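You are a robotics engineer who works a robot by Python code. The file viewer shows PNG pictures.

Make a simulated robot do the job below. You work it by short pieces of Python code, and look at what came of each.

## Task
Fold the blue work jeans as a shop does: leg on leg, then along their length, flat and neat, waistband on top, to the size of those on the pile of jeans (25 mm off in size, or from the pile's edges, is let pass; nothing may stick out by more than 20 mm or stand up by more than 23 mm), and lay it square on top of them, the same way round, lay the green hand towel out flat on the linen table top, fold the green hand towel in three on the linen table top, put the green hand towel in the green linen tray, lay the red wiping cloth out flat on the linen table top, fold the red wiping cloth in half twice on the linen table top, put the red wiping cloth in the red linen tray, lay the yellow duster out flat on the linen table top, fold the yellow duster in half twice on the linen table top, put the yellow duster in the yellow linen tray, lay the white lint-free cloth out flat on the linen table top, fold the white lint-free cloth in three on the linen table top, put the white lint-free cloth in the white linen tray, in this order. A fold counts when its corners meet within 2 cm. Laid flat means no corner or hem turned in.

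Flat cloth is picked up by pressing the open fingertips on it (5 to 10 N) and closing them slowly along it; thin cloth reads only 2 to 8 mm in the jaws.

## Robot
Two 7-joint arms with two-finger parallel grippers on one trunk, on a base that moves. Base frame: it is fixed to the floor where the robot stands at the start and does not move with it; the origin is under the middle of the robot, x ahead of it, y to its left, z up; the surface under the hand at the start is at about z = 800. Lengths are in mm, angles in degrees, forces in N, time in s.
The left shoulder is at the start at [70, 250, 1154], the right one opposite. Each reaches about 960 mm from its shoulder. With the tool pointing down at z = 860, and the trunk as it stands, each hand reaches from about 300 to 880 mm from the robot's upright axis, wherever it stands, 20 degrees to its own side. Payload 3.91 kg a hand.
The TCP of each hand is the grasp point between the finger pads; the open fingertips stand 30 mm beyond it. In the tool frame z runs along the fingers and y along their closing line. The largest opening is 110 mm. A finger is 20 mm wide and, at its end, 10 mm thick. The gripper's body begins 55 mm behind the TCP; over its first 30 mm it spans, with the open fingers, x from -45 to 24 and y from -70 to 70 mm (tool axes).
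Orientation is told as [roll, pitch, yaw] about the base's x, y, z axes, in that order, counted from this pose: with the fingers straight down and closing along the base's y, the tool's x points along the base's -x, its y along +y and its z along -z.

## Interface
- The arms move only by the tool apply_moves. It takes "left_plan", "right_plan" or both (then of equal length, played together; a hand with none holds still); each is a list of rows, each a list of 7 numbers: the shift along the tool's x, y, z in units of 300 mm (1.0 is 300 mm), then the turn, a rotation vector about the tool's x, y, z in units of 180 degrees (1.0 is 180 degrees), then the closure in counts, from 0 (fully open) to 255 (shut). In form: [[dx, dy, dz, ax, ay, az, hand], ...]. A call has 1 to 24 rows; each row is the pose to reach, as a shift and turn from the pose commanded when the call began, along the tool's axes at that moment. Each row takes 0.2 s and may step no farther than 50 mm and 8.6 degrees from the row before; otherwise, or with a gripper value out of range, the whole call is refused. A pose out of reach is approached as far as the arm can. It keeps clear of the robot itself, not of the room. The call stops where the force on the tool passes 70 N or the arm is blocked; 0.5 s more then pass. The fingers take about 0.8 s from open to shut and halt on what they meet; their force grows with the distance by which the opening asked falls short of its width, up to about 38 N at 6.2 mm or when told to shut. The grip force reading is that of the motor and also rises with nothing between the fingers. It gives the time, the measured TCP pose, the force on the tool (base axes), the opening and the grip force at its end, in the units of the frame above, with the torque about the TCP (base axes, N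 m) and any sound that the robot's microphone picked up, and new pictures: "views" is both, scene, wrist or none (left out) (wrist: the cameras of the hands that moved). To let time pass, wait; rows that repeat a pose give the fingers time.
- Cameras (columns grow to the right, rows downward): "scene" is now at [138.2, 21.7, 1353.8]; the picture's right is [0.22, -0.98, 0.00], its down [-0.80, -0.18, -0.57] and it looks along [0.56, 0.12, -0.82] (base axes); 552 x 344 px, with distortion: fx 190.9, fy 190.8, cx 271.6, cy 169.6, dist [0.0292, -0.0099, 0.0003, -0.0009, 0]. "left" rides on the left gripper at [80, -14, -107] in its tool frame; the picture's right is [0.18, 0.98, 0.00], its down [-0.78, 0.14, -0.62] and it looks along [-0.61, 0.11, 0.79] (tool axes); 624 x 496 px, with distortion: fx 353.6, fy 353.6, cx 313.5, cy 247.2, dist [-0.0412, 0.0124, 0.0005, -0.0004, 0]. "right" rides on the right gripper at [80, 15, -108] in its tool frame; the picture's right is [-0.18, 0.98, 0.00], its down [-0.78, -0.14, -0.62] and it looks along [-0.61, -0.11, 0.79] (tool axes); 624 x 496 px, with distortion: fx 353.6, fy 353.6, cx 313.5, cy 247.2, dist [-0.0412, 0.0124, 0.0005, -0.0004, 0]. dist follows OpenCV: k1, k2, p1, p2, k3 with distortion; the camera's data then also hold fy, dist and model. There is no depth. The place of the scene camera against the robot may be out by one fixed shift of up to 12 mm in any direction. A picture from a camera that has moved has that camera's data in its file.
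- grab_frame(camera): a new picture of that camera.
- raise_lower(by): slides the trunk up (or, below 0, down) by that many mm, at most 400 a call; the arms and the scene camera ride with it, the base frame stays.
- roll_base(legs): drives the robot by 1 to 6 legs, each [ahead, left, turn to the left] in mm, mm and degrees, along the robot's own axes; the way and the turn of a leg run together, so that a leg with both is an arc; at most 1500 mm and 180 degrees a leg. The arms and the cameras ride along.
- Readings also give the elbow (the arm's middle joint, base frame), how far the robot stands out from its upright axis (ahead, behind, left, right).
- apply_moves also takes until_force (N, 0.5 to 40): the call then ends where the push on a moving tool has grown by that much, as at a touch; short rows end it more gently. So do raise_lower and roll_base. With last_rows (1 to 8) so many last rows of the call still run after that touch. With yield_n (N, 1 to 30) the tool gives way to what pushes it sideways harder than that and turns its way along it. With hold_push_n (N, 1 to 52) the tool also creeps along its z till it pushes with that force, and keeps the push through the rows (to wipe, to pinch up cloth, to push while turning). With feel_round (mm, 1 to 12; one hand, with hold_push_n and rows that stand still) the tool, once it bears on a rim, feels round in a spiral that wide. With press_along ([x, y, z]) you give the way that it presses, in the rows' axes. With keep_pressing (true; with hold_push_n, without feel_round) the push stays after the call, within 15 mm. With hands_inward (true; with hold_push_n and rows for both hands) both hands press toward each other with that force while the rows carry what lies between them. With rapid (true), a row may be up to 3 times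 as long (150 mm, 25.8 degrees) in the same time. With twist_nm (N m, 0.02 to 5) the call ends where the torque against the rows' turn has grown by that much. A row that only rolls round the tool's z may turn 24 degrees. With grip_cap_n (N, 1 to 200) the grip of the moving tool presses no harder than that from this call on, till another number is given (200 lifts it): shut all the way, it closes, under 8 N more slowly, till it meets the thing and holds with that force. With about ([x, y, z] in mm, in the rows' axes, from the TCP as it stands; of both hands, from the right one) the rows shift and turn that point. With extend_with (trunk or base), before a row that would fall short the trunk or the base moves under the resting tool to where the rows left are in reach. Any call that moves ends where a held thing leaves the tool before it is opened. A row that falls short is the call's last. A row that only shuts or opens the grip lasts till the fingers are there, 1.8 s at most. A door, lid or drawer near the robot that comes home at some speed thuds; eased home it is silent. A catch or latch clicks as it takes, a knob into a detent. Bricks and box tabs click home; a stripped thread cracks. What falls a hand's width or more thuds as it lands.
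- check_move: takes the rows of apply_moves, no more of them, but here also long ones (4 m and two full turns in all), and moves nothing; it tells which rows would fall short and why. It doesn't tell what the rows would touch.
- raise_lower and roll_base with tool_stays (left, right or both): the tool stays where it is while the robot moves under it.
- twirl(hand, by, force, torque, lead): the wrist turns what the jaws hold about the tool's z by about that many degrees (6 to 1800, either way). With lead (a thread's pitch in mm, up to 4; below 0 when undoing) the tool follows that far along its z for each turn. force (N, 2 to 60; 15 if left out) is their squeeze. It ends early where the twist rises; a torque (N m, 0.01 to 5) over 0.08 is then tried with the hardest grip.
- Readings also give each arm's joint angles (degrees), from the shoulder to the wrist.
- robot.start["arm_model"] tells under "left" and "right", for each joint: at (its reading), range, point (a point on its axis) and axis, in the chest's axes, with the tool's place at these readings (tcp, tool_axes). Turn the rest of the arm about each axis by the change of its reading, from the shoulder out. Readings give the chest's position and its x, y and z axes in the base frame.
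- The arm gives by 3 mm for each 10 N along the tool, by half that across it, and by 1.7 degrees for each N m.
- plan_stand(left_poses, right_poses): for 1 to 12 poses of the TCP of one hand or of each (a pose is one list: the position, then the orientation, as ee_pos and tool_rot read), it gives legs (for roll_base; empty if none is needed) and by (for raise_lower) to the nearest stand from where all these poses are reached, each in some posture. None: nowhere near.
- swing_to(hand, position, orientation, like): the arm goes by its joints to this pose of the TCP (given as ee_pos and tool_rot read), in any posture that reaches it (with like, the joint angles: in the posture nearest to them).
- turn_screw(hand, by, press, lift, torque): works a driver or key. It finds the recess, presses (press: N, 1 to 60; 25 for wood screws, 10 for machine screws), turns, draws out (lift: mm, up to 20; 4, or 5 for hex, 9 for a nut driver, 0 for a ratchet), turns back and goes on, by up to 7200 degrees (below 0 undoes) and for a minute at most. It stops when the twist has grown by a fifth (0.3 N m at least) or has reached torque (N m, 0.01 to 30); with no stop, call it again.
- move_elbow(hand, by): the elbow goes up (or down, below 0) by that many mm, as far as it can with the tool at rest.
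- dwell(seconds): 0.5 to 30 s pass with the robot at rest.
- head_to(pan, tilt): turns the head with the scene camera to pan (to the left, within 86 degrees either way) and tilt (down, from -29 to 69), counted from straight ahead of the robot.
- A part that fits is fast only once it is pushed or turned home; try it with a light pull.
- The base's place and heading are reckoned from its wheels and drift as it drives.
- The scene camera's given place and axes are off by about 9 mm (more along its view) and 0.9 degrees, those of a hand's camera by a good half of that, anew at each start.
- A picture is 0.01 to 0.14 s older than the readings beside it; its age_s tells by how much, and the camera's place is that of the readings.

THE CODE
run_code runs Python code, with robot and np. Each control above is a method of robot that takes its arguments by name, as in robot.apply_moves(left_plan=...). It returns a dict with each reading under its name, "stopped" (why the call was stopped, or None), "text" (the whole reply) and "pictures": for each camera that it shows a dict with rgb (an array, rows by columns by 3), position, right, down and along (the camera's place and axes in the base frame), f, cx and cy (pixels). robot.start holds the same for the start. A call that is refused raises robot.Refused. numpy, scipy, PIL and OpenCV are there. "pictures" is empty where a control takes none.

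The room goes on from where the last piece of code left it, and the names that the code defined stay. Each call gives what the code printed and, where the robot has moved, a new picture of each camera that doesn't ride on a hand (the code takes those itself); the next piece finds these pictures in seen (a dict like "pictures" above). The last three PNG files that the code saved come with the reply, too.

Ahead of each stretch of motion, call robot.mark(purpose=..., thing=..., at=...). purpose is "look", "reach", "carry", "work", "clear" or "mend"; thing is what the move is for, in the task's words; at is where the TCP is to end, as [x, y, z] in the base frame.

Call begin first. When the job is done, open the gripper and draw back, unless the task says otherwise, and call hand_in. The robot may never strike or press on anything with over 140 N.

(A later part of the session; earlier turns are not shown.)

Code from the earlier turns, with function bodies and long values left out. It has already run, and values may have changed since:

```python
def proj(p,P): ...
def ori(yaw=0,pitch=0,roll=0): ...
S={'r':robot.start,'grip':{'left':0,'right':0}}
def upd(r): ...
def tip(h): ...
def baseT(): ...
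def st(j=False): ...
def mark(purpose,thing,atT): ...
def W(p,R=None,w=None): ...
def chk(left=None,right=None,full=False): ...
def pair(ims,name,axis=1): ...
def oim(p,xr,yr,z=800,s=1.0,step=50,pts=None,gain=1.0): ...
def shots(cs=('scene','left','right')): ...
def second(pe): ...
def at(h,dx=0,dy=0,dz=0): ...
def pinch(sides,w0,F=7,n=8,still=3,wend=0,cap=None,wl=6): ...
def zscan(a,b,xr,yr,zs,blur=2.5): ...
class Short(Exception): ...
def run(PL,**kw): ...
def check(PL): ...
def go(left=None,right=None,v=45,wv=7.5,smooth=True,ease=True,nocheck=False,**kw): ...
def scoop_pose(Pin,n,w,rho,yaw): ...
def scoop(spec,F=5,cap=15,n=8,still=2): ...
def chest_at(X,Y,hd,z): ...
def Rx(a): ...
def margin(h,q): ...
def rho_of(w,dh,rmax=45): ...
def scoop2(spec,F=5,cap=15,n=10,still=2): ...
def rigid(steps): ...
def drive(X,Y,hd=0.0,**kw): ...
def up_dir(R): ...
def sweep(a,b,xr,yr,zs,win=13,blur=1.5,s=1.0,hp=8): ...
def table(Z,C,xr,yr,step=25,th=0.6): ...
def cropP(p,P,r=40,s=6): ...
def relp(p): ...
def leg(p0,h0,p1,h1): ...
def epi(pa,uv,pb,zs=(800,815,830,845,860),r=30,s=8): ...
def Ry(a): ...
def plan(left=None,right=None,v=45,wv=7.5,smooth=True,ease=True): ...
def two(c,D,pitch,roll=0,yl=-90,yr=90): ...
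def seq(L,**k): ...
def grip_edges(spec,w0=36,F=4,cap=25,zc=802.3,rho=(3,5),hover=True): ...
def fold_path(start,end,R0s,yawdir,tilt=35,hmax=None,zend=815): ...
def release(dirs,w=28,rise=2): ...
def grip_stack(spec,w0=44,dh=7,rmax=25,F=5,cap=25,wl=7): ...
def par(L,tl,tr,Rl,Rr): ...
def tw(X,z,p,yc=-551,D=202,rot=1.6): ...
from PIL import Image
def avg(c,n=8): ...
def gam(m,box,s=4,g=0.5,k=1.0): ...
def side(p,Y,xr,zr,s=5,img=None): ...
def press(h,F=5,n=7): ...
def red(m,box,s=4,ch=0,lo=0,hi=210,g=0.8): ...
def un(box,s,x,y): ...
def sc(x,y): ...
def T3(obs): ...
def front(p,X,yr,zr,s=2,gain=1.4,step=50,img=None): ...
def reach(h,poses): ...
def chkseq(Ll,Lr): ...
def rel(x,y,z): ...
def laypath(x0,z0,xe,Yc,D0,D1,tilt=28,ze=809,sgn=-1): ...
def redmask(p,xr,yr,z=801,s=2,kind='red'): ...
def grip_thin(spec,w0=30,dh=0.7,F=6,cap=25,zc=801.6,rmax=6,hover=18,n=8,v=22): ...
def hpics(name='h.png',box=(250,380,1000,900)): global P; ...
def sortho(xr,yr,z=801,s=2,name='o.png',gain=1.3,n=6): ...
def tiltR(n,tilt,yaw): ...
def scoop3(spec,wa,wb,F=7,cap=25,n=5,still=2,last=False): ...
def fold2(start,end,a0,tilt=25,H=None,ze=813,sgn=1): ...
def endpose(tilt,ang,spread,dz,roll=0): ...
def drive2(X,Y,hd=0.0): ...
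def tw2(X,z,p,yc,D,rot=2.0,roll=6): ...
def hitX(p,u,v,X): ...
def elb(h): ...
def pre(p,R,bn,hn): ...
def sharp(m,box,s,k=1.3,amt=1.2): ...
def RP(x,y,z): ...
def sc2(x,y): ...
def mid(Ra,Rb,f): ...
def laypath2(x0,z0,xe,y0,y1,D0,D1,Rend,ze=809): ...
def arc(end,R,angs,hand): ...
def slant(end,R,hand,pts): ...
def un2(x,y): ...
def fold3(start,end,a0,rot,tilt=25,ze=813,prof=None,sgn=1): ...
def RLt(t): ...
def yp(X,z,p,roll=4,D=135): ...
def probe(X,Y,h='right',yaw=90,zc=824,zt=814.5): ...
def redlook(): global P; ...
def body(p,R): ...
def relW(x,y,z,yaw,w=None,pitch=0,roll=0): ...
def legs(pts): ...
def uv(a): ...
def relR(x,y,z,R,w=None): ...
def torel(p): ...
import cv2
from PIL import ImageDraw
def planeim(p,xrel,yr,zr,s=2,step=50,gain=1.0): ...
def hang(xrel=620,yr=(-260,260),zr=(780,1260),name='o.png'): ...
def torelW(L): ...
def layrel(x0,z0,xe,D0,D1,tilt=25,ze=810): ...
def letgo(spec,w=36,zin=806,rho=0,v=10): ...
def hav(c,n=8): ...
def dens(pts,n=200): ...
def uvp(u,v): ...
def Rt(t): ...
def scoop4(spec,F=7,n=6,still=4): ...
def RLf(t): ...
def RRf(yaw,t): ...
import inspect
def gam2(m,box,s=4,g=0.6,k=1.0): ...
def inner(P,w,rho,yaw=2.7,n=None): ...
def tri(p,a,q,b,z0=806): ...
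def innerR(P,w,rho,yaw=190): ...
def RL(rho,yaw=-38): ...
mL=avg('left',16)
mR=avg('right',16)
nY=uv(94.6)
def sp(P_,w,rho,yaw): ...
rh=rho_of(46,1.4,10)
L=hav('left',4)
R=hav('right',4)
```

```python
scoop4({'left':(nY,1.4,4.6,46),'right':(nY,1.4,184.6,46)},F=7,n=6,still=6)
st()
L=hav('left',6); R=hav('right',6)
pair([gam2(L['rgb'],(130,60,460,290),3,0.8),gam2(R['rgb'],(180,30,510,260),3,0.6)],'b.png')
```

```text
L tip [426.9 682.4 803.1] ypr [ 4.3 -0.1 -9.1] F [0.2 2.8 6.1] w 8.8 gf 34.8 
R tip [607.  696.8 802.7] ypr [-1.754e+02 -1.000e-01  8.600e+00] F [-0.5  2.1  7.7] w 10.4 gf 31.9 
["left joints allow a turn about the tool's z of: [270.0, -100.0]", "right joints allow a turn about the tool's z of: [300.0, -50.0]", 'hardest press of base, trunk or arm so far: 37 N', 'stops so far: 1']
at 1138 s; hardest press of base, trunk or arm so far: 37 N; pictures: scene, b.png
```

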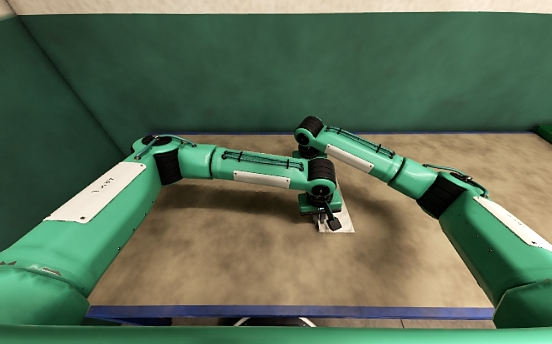

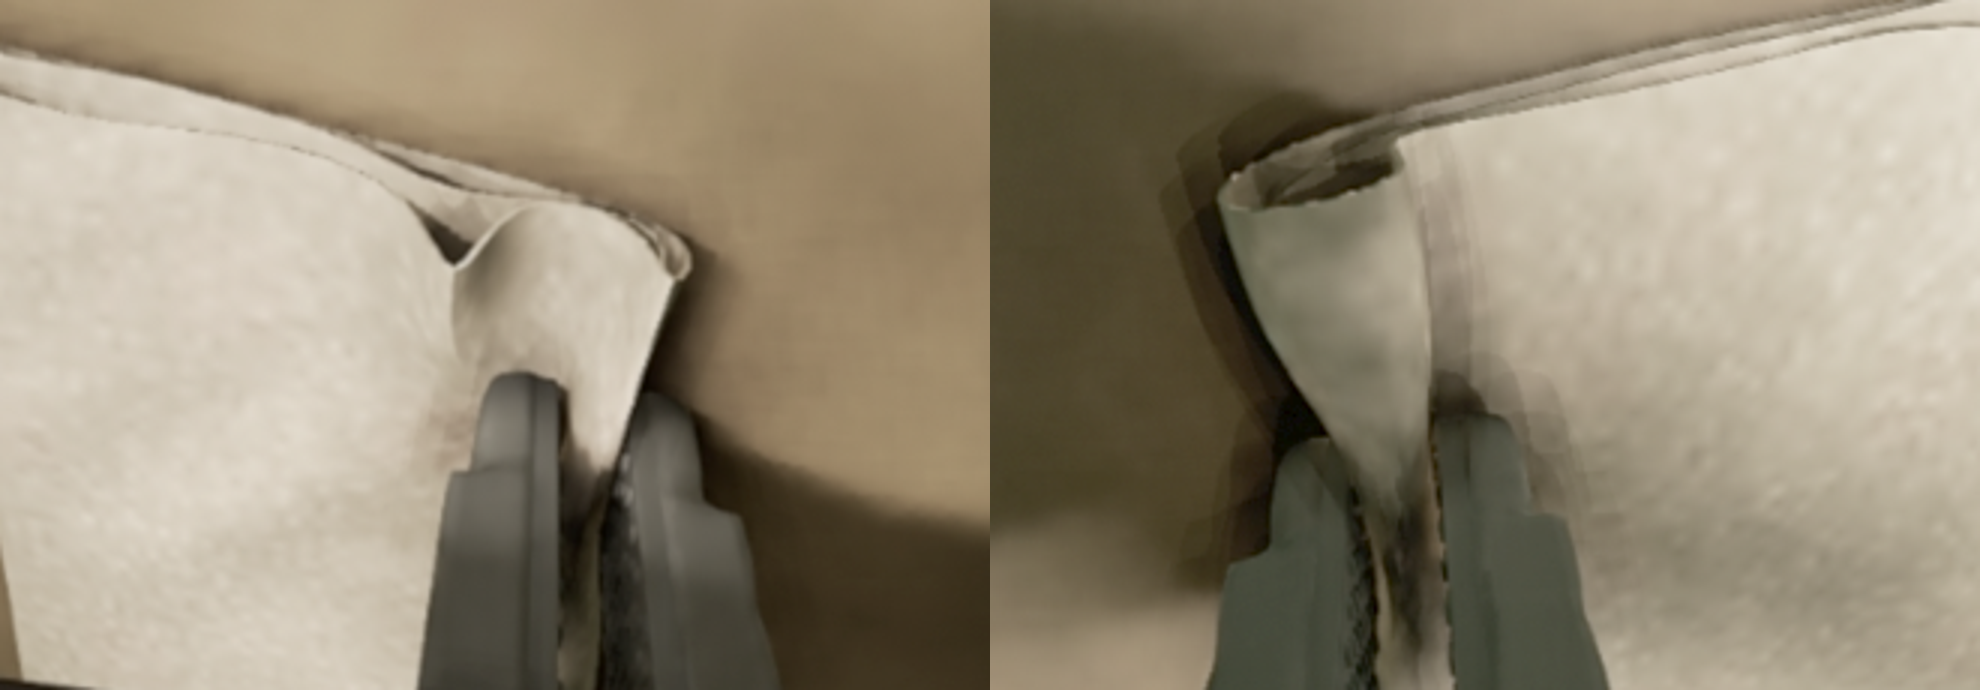

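```python
mark('carry','white lint-free cloth',[432,625,960])
aL=tip('left'); aR=tip('right')
def lp(a,d,z,yaw): return W([a[0]-nY[0]*d,a[1]-nY[1]*d,z],ori(yaw))
go(left=[lp(aL,3,818,4.6),lp(aL,18,852,4.6)],right=[lp(aR,3,818,184.6),lp(aR,18,852,184.6)],v=16)
st()
L=hav('left',6); R=hav('right',6)
pair([gam2(L['rgb'],(90,60,420,290),3,0.8),gam2(R['rgb'],(200,30,530,260),3,0.6)],'b.png')
```

```text
L tip [428.1 663.1 850.9] ypr [ 4.8  0.  -0.1] F [ 0.4 -1.2 -0.5] w 3.4 gf 13.6 
R tip [608.7 675.9 850.9] ypr [-1.753e+02  0.000e+00  1.000e-01] F [-0.7  0.1  0.3] w 8.6 gf 25.1 
["left joints allow a turn about the tool's z of: [270.0, -70.0]", "right joints allow a turn about the tool's z of: [300.0, -40.0]", 'hardest press of base, trunk or arm so far: 37 N', 'stops so far: 1']
at 1139 s; hardest press of base, trunk or arm so far: 37 N; pictures: scene, b.png
```

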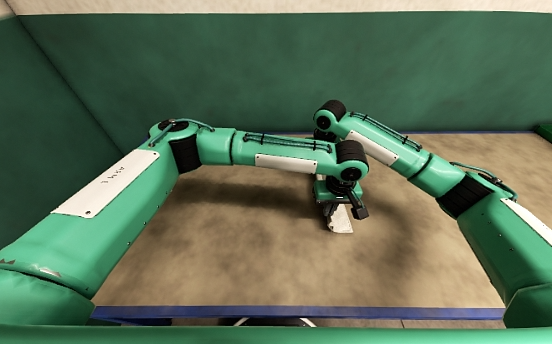

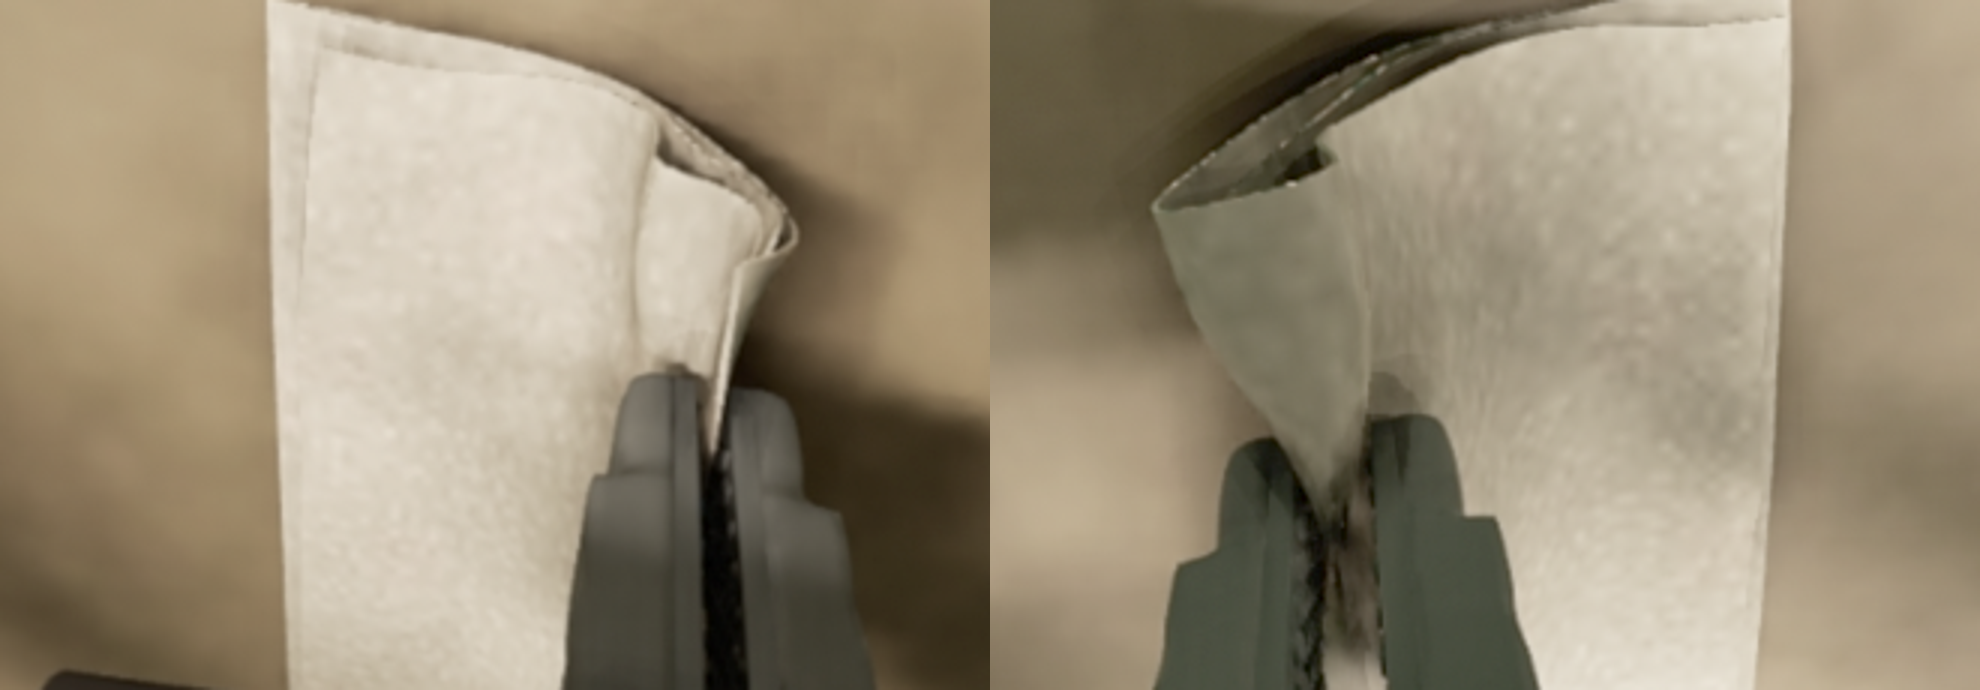

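```python
q=sortho((100,1000),(300,1600),z=800,s=0.9,name='c.png',gain=1.2)
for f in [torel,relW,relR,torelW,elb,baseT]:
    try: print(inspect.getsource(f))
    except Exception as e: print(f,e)
print(baseT()); print(elb())
```

```text
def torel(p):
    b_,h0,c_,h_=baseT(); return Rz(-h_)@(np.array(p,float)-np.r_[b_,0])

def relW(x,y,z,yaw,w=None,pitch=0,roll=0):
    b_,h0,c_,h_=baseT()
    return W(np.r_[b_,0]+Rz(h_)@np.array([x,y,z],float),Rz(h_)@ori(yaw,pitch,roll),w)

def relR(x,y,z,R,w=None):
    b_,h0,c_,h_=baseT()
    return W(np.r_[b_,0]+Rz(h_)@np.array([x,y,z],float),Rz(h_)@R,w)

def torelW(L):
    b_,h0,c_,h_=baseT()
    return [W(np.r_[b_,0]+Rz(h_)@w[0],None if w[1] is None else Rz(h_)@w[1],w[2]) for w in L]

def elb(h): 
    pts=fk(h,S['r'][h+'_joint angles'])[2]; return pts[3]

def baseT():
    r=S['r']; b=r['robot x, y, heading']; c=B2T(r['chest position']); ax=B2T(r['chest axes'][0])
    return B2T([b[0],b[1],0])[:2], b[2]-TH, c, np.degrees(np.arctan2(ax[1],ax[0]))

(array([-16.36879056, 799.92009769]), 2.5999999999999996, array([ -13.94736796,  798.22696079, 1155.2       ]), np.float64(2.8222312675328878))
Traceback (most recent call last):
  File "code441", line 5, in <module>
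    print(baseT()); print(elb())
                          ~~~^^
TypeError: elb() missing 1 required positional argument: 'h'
at 1139 s; hardest press of base, trunk or arm so far: 37 N; pictures: c.png
```

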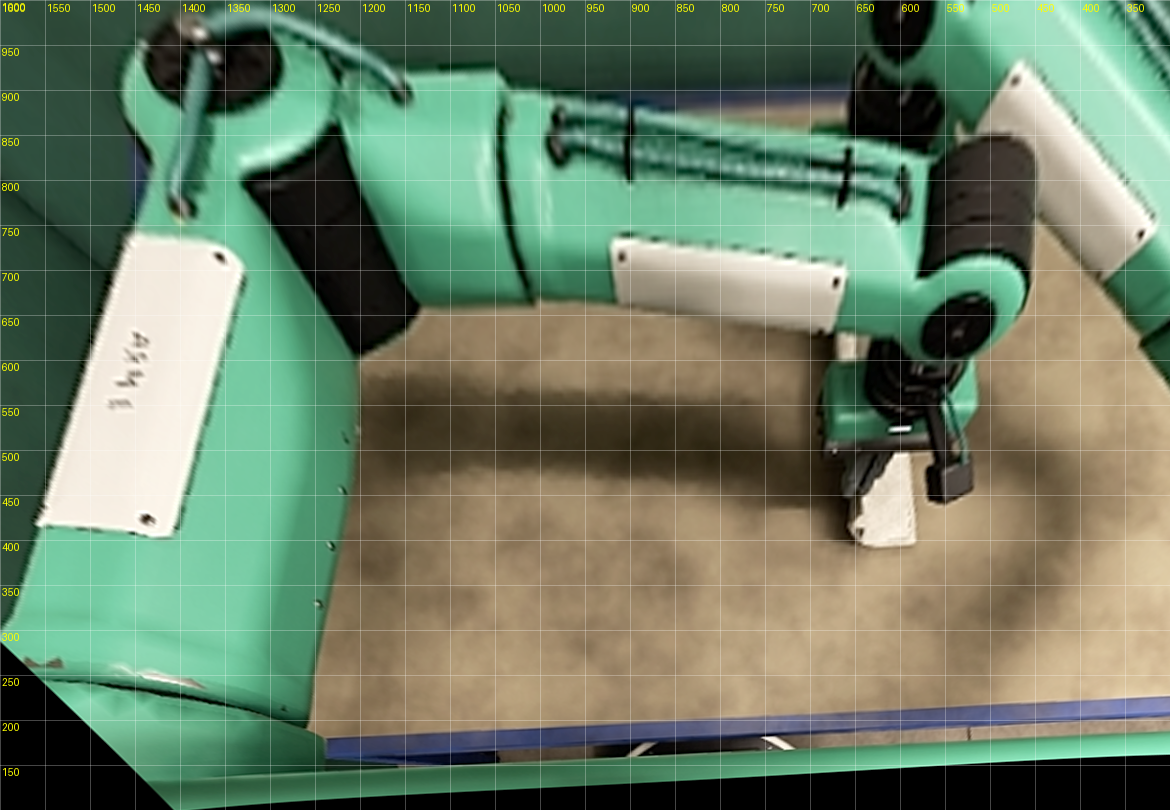

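```python
gL=at('left'); gR=at('right'); DD=np.linalg.norm((gR-gL)[:2]); th0=np.degrees(np.arctan2(*(gR-gL)[1::-1])); cc=(gL+gR)/2
print(DD,th0,cc)
def pairW(c,th,D=None,lean=0):
    D=DD if D is None else D
    e=np.r_[uv(th)[:2],0]; nn=uv(th+90); c=np.array(c,float)
    return W(c-e*D/2,scoop_pose([0,0,0],nn,0,lean,th+0.6)[1]),W(c+e*D/2,scoop_pose([0,0,0],nn,0,lean,th+180.6)[1])
wps=[pairW(c_,a_) for c_,a_ in (([cc[0]+2,cc[1]-26,886],th0),([cc[0]+4,cc[1]-40,925],th0),([530,645,975],-8),([545,700,1020],-35),([565,770,1042],-70),([580,830,1045],-98),([588,860,1045],-117))]
Lw=[a for a,b_ in wps]; Rw=[b_ for a,b_ in wps]
chk(left=Lw,right=Rw)
```

```text
181.00830621690818 4.0496784079409585 [518.39221774 669.53698798 850.90004569]
20 rows; every row is in reach
at 1139 s; hardest press of base, trunk or arm so far: 37 N; pictures: scene
```

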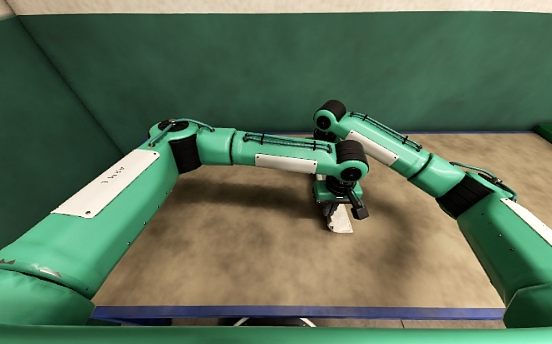

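```python
mark('carry','white lint-free cloth',[630,940,1075])
go(left=Lw[:2],right=Rw[:2],v=26,grip_cap_n=200)
st()
L=hav('left',6); R=hav('right',6)
pair([gam2(L['rgb'],(150,40,480,290),3,0.8),gam2(R['rgb'],(160,20,490,270),3,0.6)],'b.png')
```

```text
L tip [433.8 623.2 923.8] ypr [4.7 0.1 0.1] F [1.  0.6 0.3] w 3.4 gf 14.4 
R tip [611.8 638.1 922.7] ypr [-1.753e+02  0.000e+00  1.000e-01] F [-0.3 -0.7  0.5] w 8.6 gf 24.6 
["left joints allow a turn about the tool's z of: [270.0, -80.0]", "right joints allow a turn about the tool's z of: [300.0, -40.0]", 'hardest press of base, trunk or arm so far: 37 N', 'stops so far: 1']
at 1142 s; hardest press of base, trunk or arm so far: 37 N; pictures: scene, b.png
```

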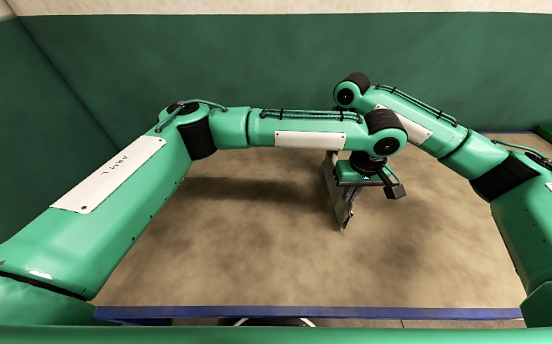

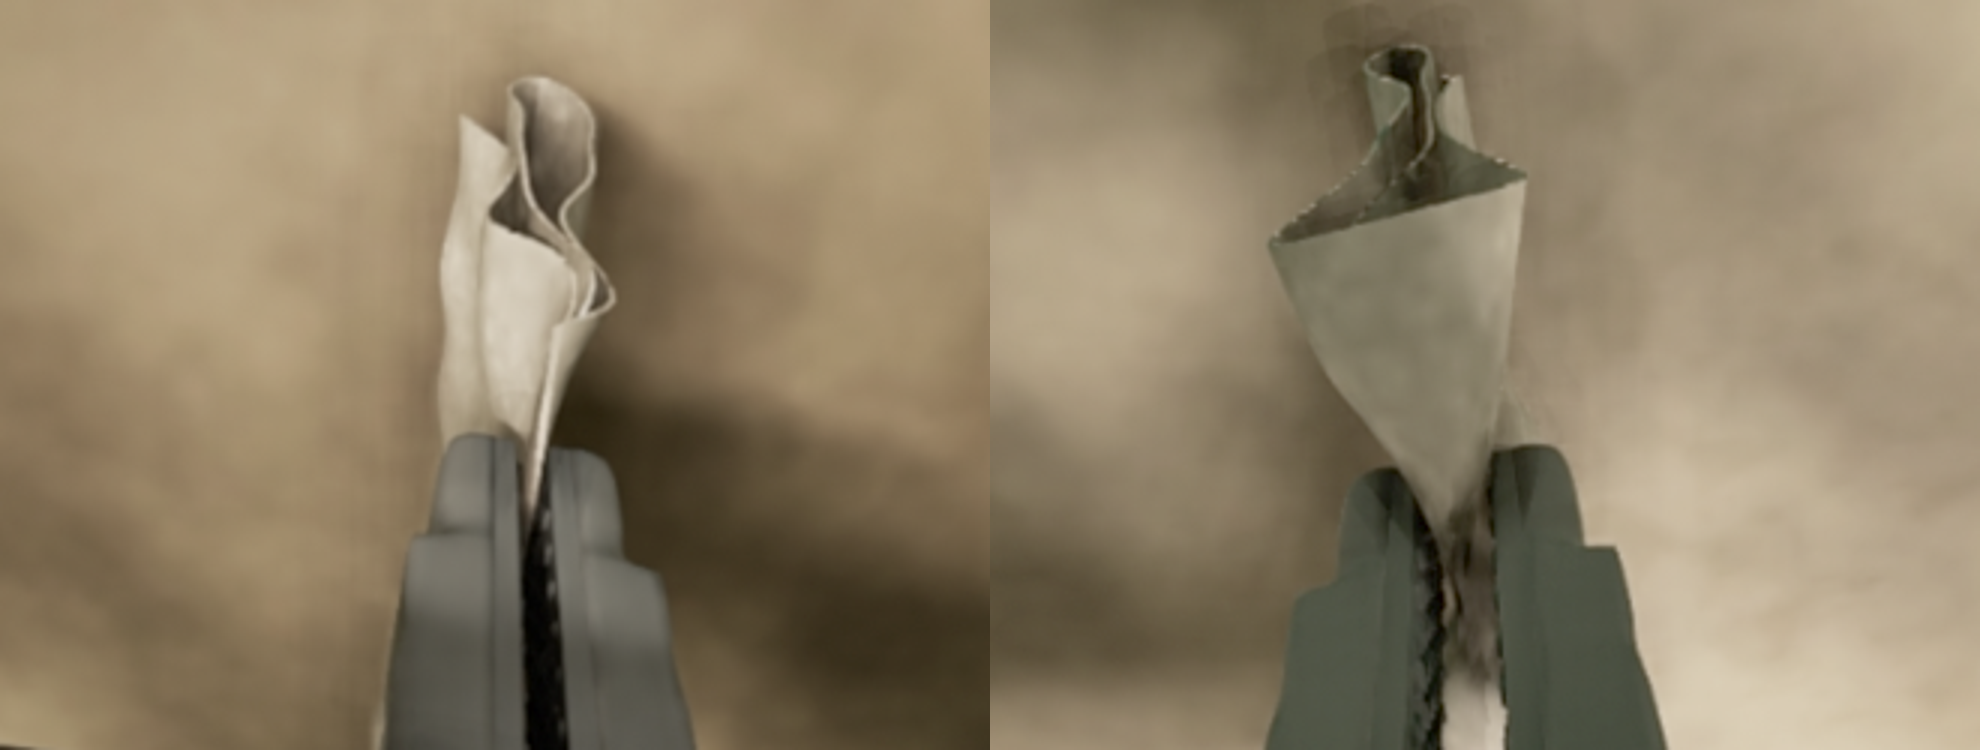

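```python
go(left=Lw[2:],right=Rw[2:],v=40,wv=6.5)
st(True); print(np.round(elb('left')),np.round(elb('right')), S['r']['stands out'])
L=hav('left',4); R=hav('right',4)
pair([gam2(L['rgb'],(150,40,480,290),2,0.8),gam2(R['rgb'],(160,20,490,270),2,0.6)],'b.png')
```

```text
L tip [ 626.9  940.7 1044.4] ypr [-1.164e+02 -1.000e-01  4.000e-01] F [ 0.4 -0.7  0. ] w 3.4 gf 13.9 [  94   26  -79   83   92 -102  -61]
R tip [ 547.8  778.6 1046.7] ypr [63.5  0.2 -0.2] F [-0.4  0.1 -0.8] w 3.7 gf 6.5 [  97   24  -82   97   97 -100   14]
["left joints allow a turn about the tool's z of: [110.0, -230.0]", "right joints allow a turn about the tool's z of: [160.0, -180.0]", 'hardest press of base, trunk or arm so far: 37 N', 'stops so far: 1']
[ 401. 1223. 1185.] [ 444.  425. 1203.] [713.0, 290.0, 485.0, 463.0]
at 1147 s; hardest press of base, trunk or arm so far: 37 N; pictures: scene, b.png
```

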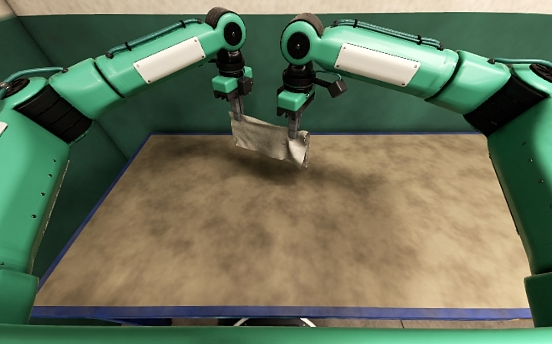

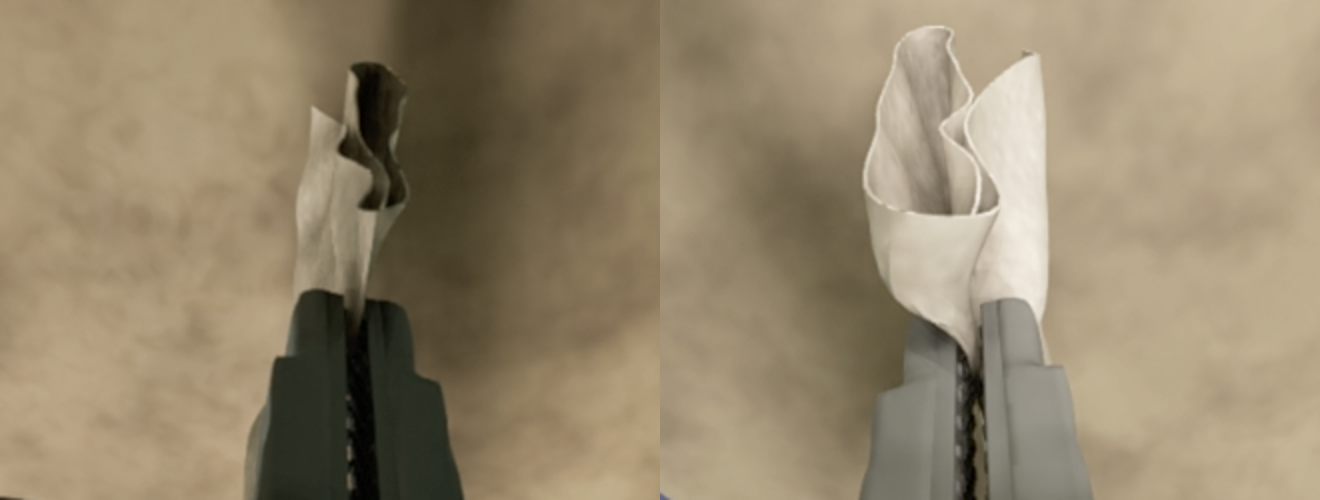

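```python
m=avg('scene',14)
mL=avg('left',8); mR=avg('right',8)
pair([gam2(m,(215,95,325,180),9,0.8),gam2(mR,(270,20,380,230),4,1.0)],'a.png')
gL=at('left'); gR=at('right')
q=dict(shots(('scene',))['scene']); q['rgb']=m.astype(np.uint8)
def vplane(p,A,B,ur,zr,s=3,step=20):
    e=(B-A); e[2]=0; e/=np.linalg.norm(e); c_=(A+B)/2
    us=np.arange(ur[0],ur[1],1/s); zs=np.arange(zr[1],zr[0],-1/s); U,Z=np.meshgrid(us,zs)
    Q=np.stack([c_[0]+U*e[0],c_[1]+U*e[1],Z],-1); uu,vv=proj(p,Q)
    im=Image.fromarray(cv2.remap(p['rgb'],uu.astype(np.float32),vv.astype(np.float32),cv2.INTER_CUBIC)); dr=ImageDraw.Draw(im,'RGBA')
    for y in range(int(np.ceil(ur[0]/step))*step,ur[1],step):
        xx=(y-ur[0])*s; dr.line([(xx,0),(xx,im.height)],fill=(255,255,255,50)); dr.text((xx+2,2),str(y),fill=(255,255,0,255))
    for z in range(int(np.ceil(zr[0]/step))*step,zr[1],step):
        yy=(zr[1]-z)*s; dr.line([(0,yy),(im.width,yy)],fill=(255,255,255,50)); dr.text((2,yy+2),str(z),fill=(255,255,0,255))
    return im
vplane(q,gL.copy(),gR.copy(),(-180,180),(900,1090),4).save('b.png')
```

```text
at 1147 s; hardest press of base, trunk or arm so far: 37 N; pictures: a.png, b.png
```

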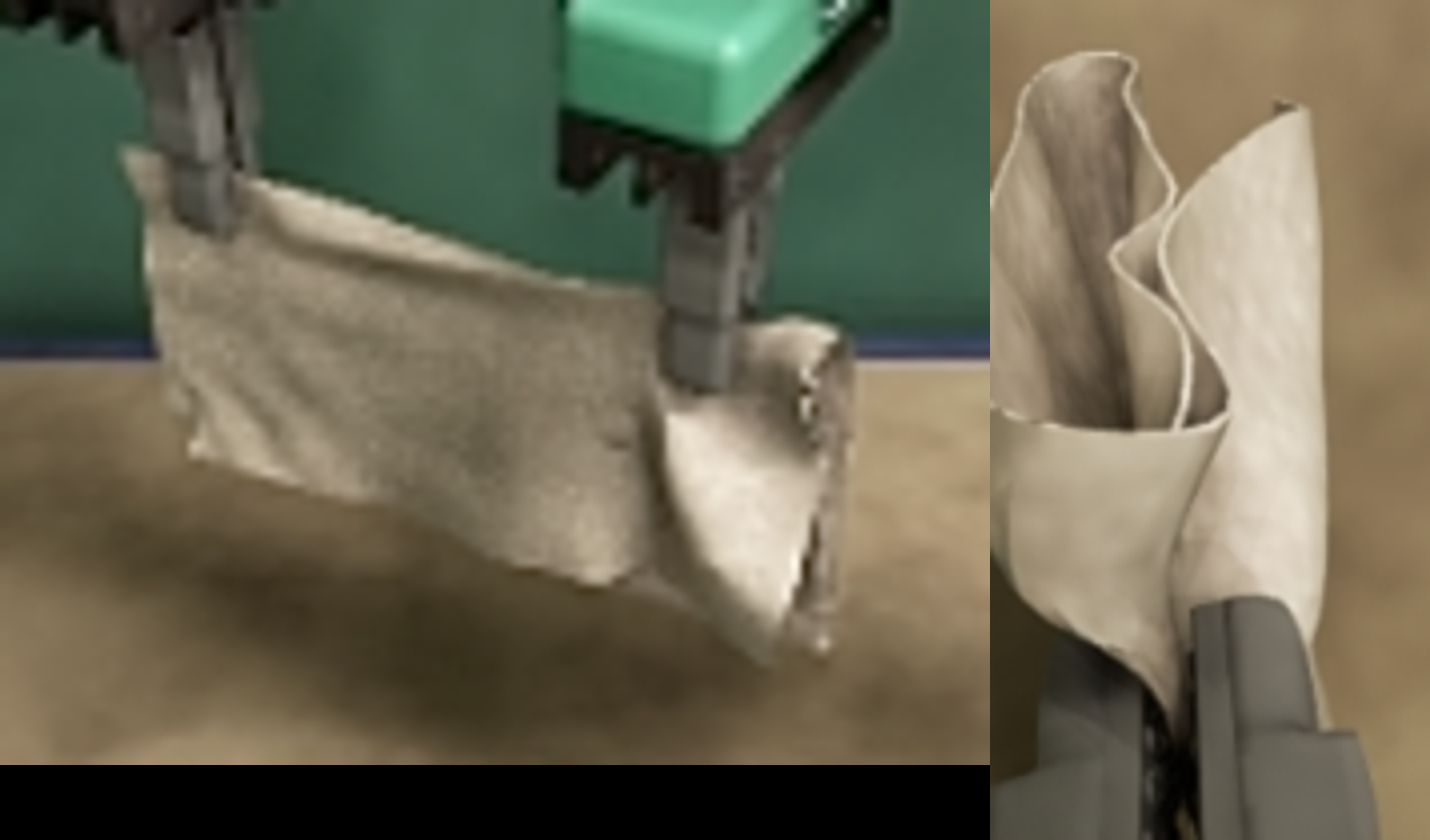

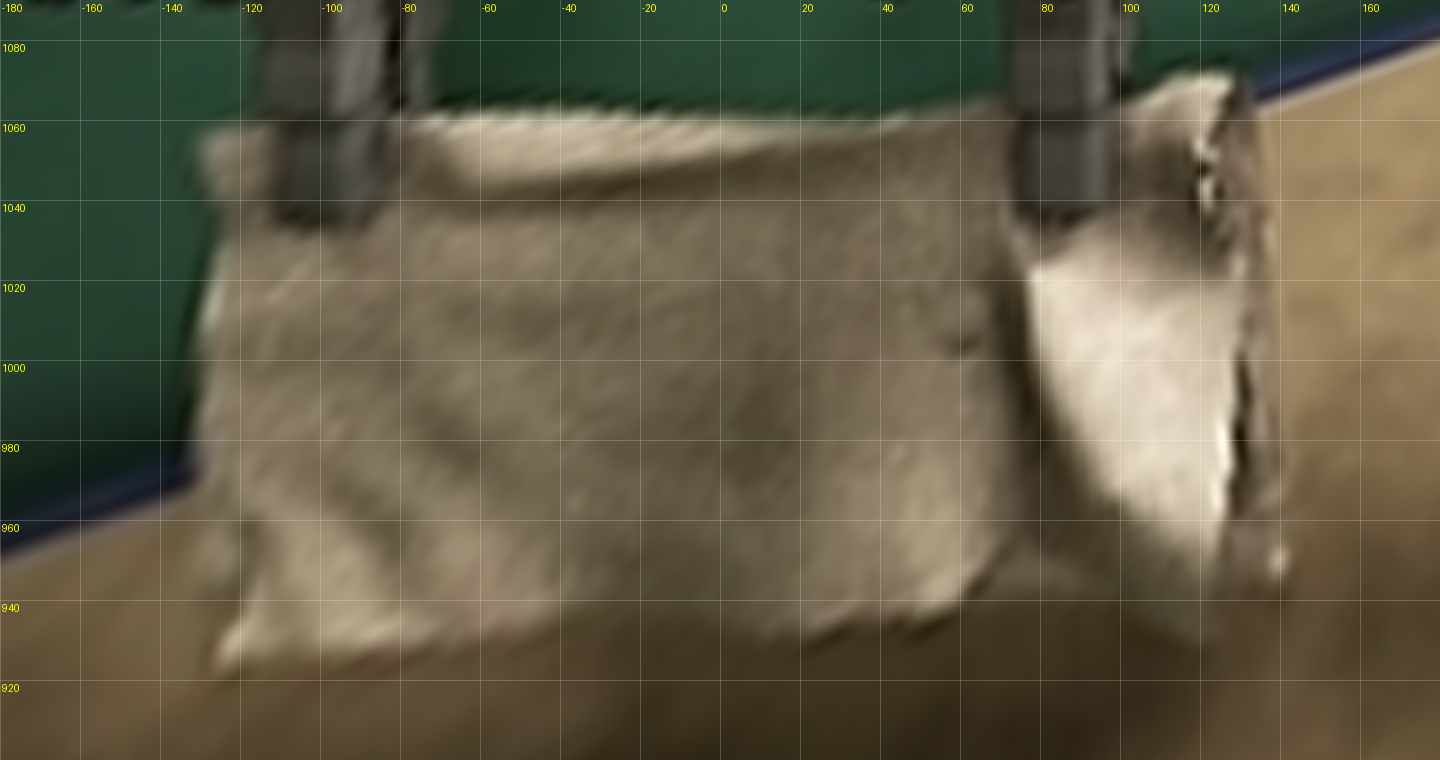

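```python
mark('carry','white lint-free cloth',[420,-1150,1075])
legs([(-45,-300,2.6),(-30,-660,-57)])
st(True); print(baseT(),np.round(elb('left')),np.round(elb('right')), S['r']['stands out'])
q=sortho((150,900),(-1500,-550),z=840,s=1.4,name='c.png',gain=1.1)
```

```text
L tip [  414.2 -1131.6  1044.6] ypr [-1.762e+02  0.000e+00  1.000e-01] F [-1.1 -0.2 -0.1] w 3.4 gf 14.4 [  94   26  -79   83   92 -103  -61]
R tip [  232.1 -1143.7  1046.6] ypr [3.6 0.  0. ] F [ 0.3 -0.5  0.6] w 3.4 gf 6.2 [  97   24  -82   97   97 -100   13]
['hardest press of base, trunk or arm so far: 37 N', 'stops so far: 1']
(array([ -33.21520622, -643.07738265]), -57.1, array([ -29.4493927 , -646.76366106, 1156.7       ]), np.float64(-57.08581546127083)) [ 545. -793. 1186.] [ -125. -1230.  1203.] [712.0, 290.0, 485.0, 463.0]
at 1158 s; hardest press of base, trunk or arm so far: 37 N; pictures: scene, c.png
```

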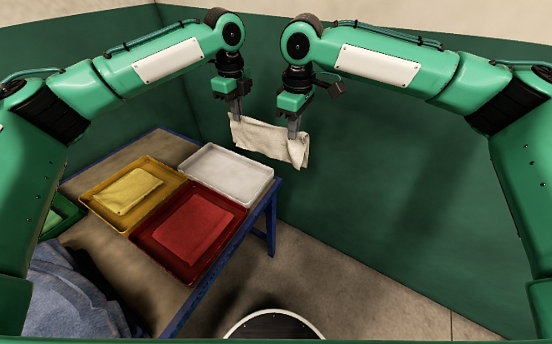

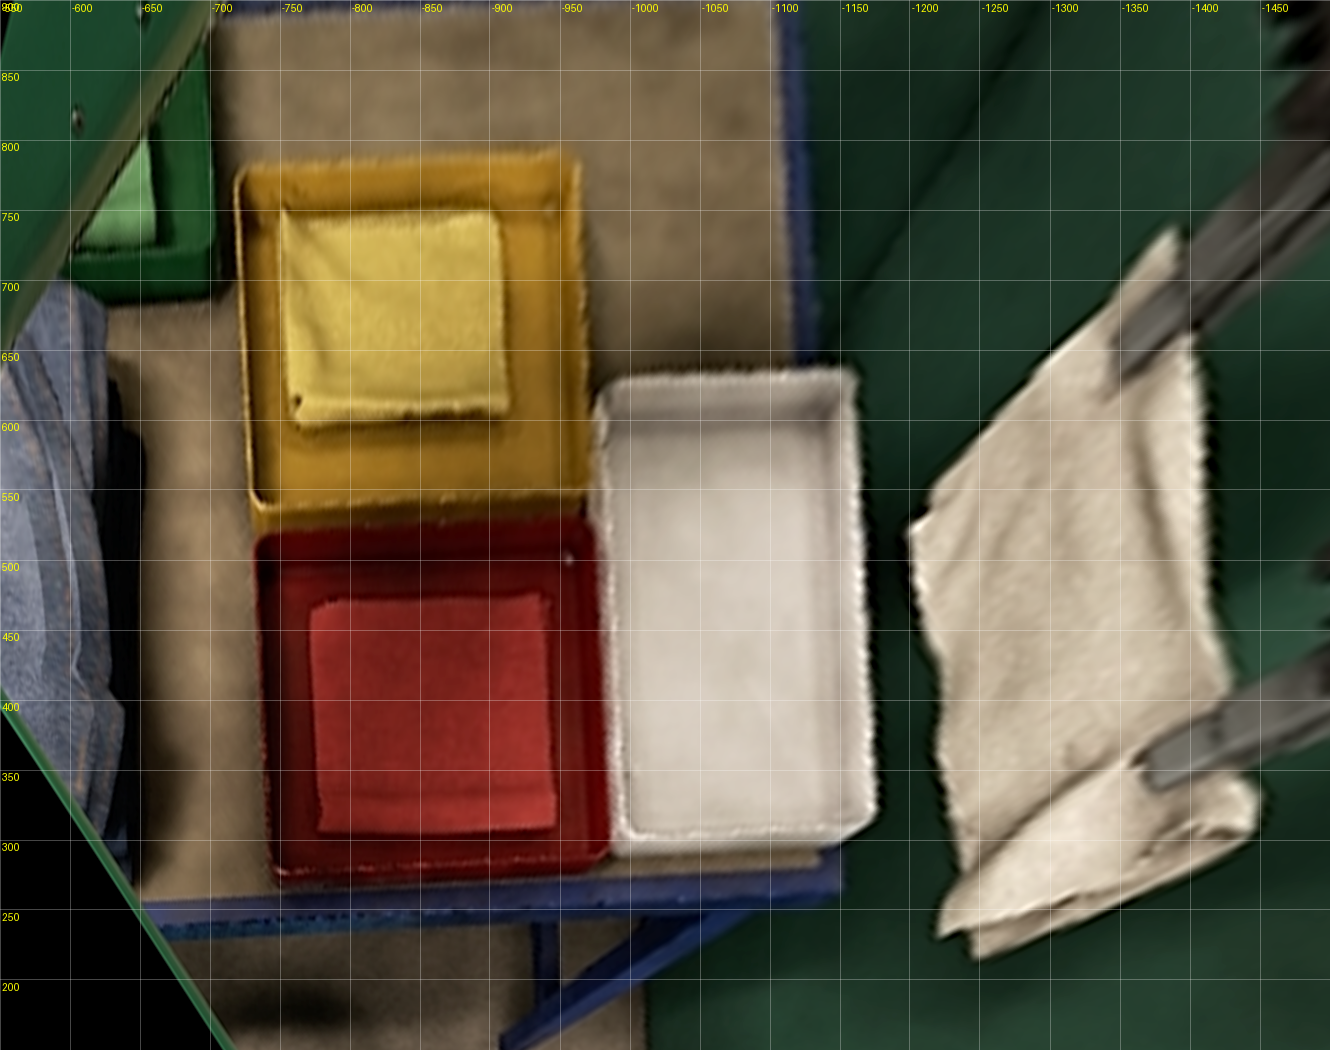

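```python
m=avg('scene',14)
mL=avg('left',8); mR=avg('right',8)
pair([gam2(m,(215,95,325,180),8,0.9),gam2(mL,(270,40,390,230),4,0.8),gam2(mR,(250,10,380,230),4,0.9)],'a.png')
gL=at('left'); gR=at('right')
q=dict(shots(('scene',))['scene']); q['rgb']=m.astype(np.uint8)
vplane(q,gL.copy(),gR.copy(),(-180,180),(900,1090),4).save('b.png')
```

```text
at 1158 s; hardest press of base, trunk or arm so far: 37 N; pictures: a.png, b.png
```

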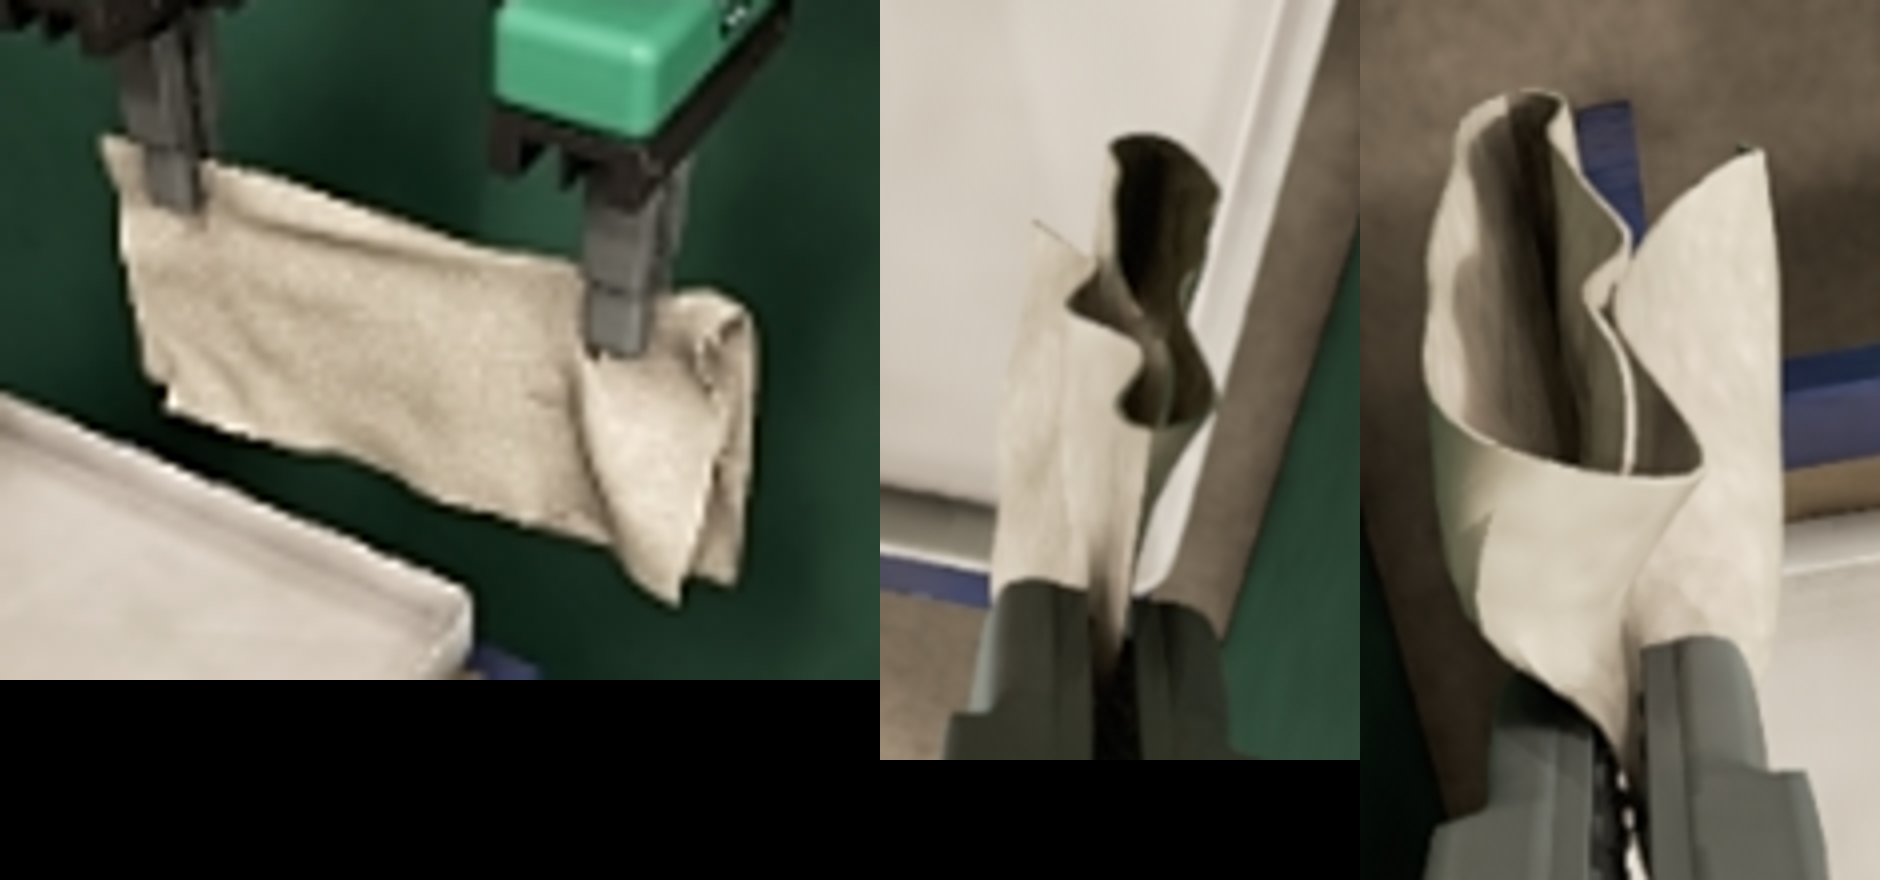

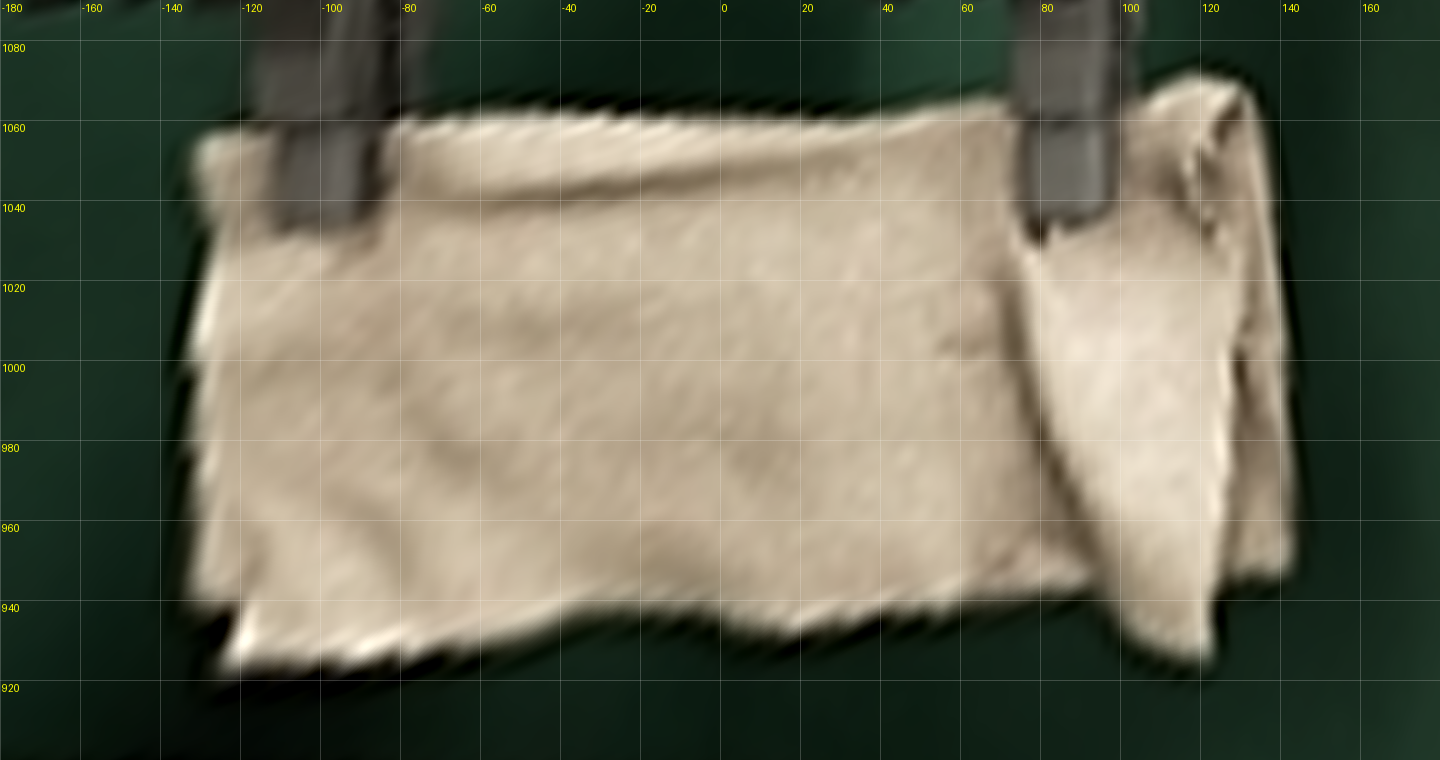

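```python
DD=181.0
def tw(Y,z,lean=0,th=182.3,X0=474.5): return pairW([X0-(Y+1075)*np.tan(np.radians(2.3)),Y,z],th,lean=lean)
A0=[pairW([390,-1040,1035],183),pairW([450,-950,1005],182.3),tw(-930,962)]
lay=[tw(-962,926,2),tw(-992,914,6),tw(-1025,897,11),tw(-1049,868,16),tw(-1060,836,19),tw(-1067,817,20),tw(-1085,815,20),tw(-1101,815,20)]
chk(left=[a for a,_ in A0+lay],right=[b_ for _,b_ in A0+lay])
mark('carry','white lint-free cloth',[565,-1095,845])
go(left=[a for a,_ in A0],right=[b_ for _,b_ in A0],v=36)
st(True); print(np.round(elb('left')),np.round(elb('right')))
L=hav('left',6); R=hav('right',6)
pair([oim(L,(400,700),(-1200,-880),840,2.6,step=20),oim(R,(250,550),(-1200,-880),840,2.6,step=20)],'a.png')
q=sortho((250,700),(-1250,-850),z=840,s=2,name='c.png',gain=1.0)
```

```text
14 rows; every row is in reach
L tip [ 558.8 -927.5  962.5] ypr [-177.1    0.    -0.3] F [ 1.  -1.3  0.1] w 3.4 gf 14.8 [ 85  61 -79 106  89 -97 -75]
R tip [ 378.3 -933.9  961.1] ypr [3.1 0.4 0. ] F [ 0.4 -0.5 -0.3] w 3.4 gf 6.1 [ 93  -7 -88  86  93 -91  33]
["left joints allow a turn about the tool's z of: [90.0, -240.0]", "right joints allow a turn about the tool's z of: [140.0, -200.0]", 'hardest press of base, trunk or arm so far: 37 N', 'stops so far: 1']
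[ 614. -562. 1139.] [   66. -1133.  1174.]
at 1160 s; hardest press of base, trunk or arm so far: 37 N; pictures: scene, a.png, c.png
```

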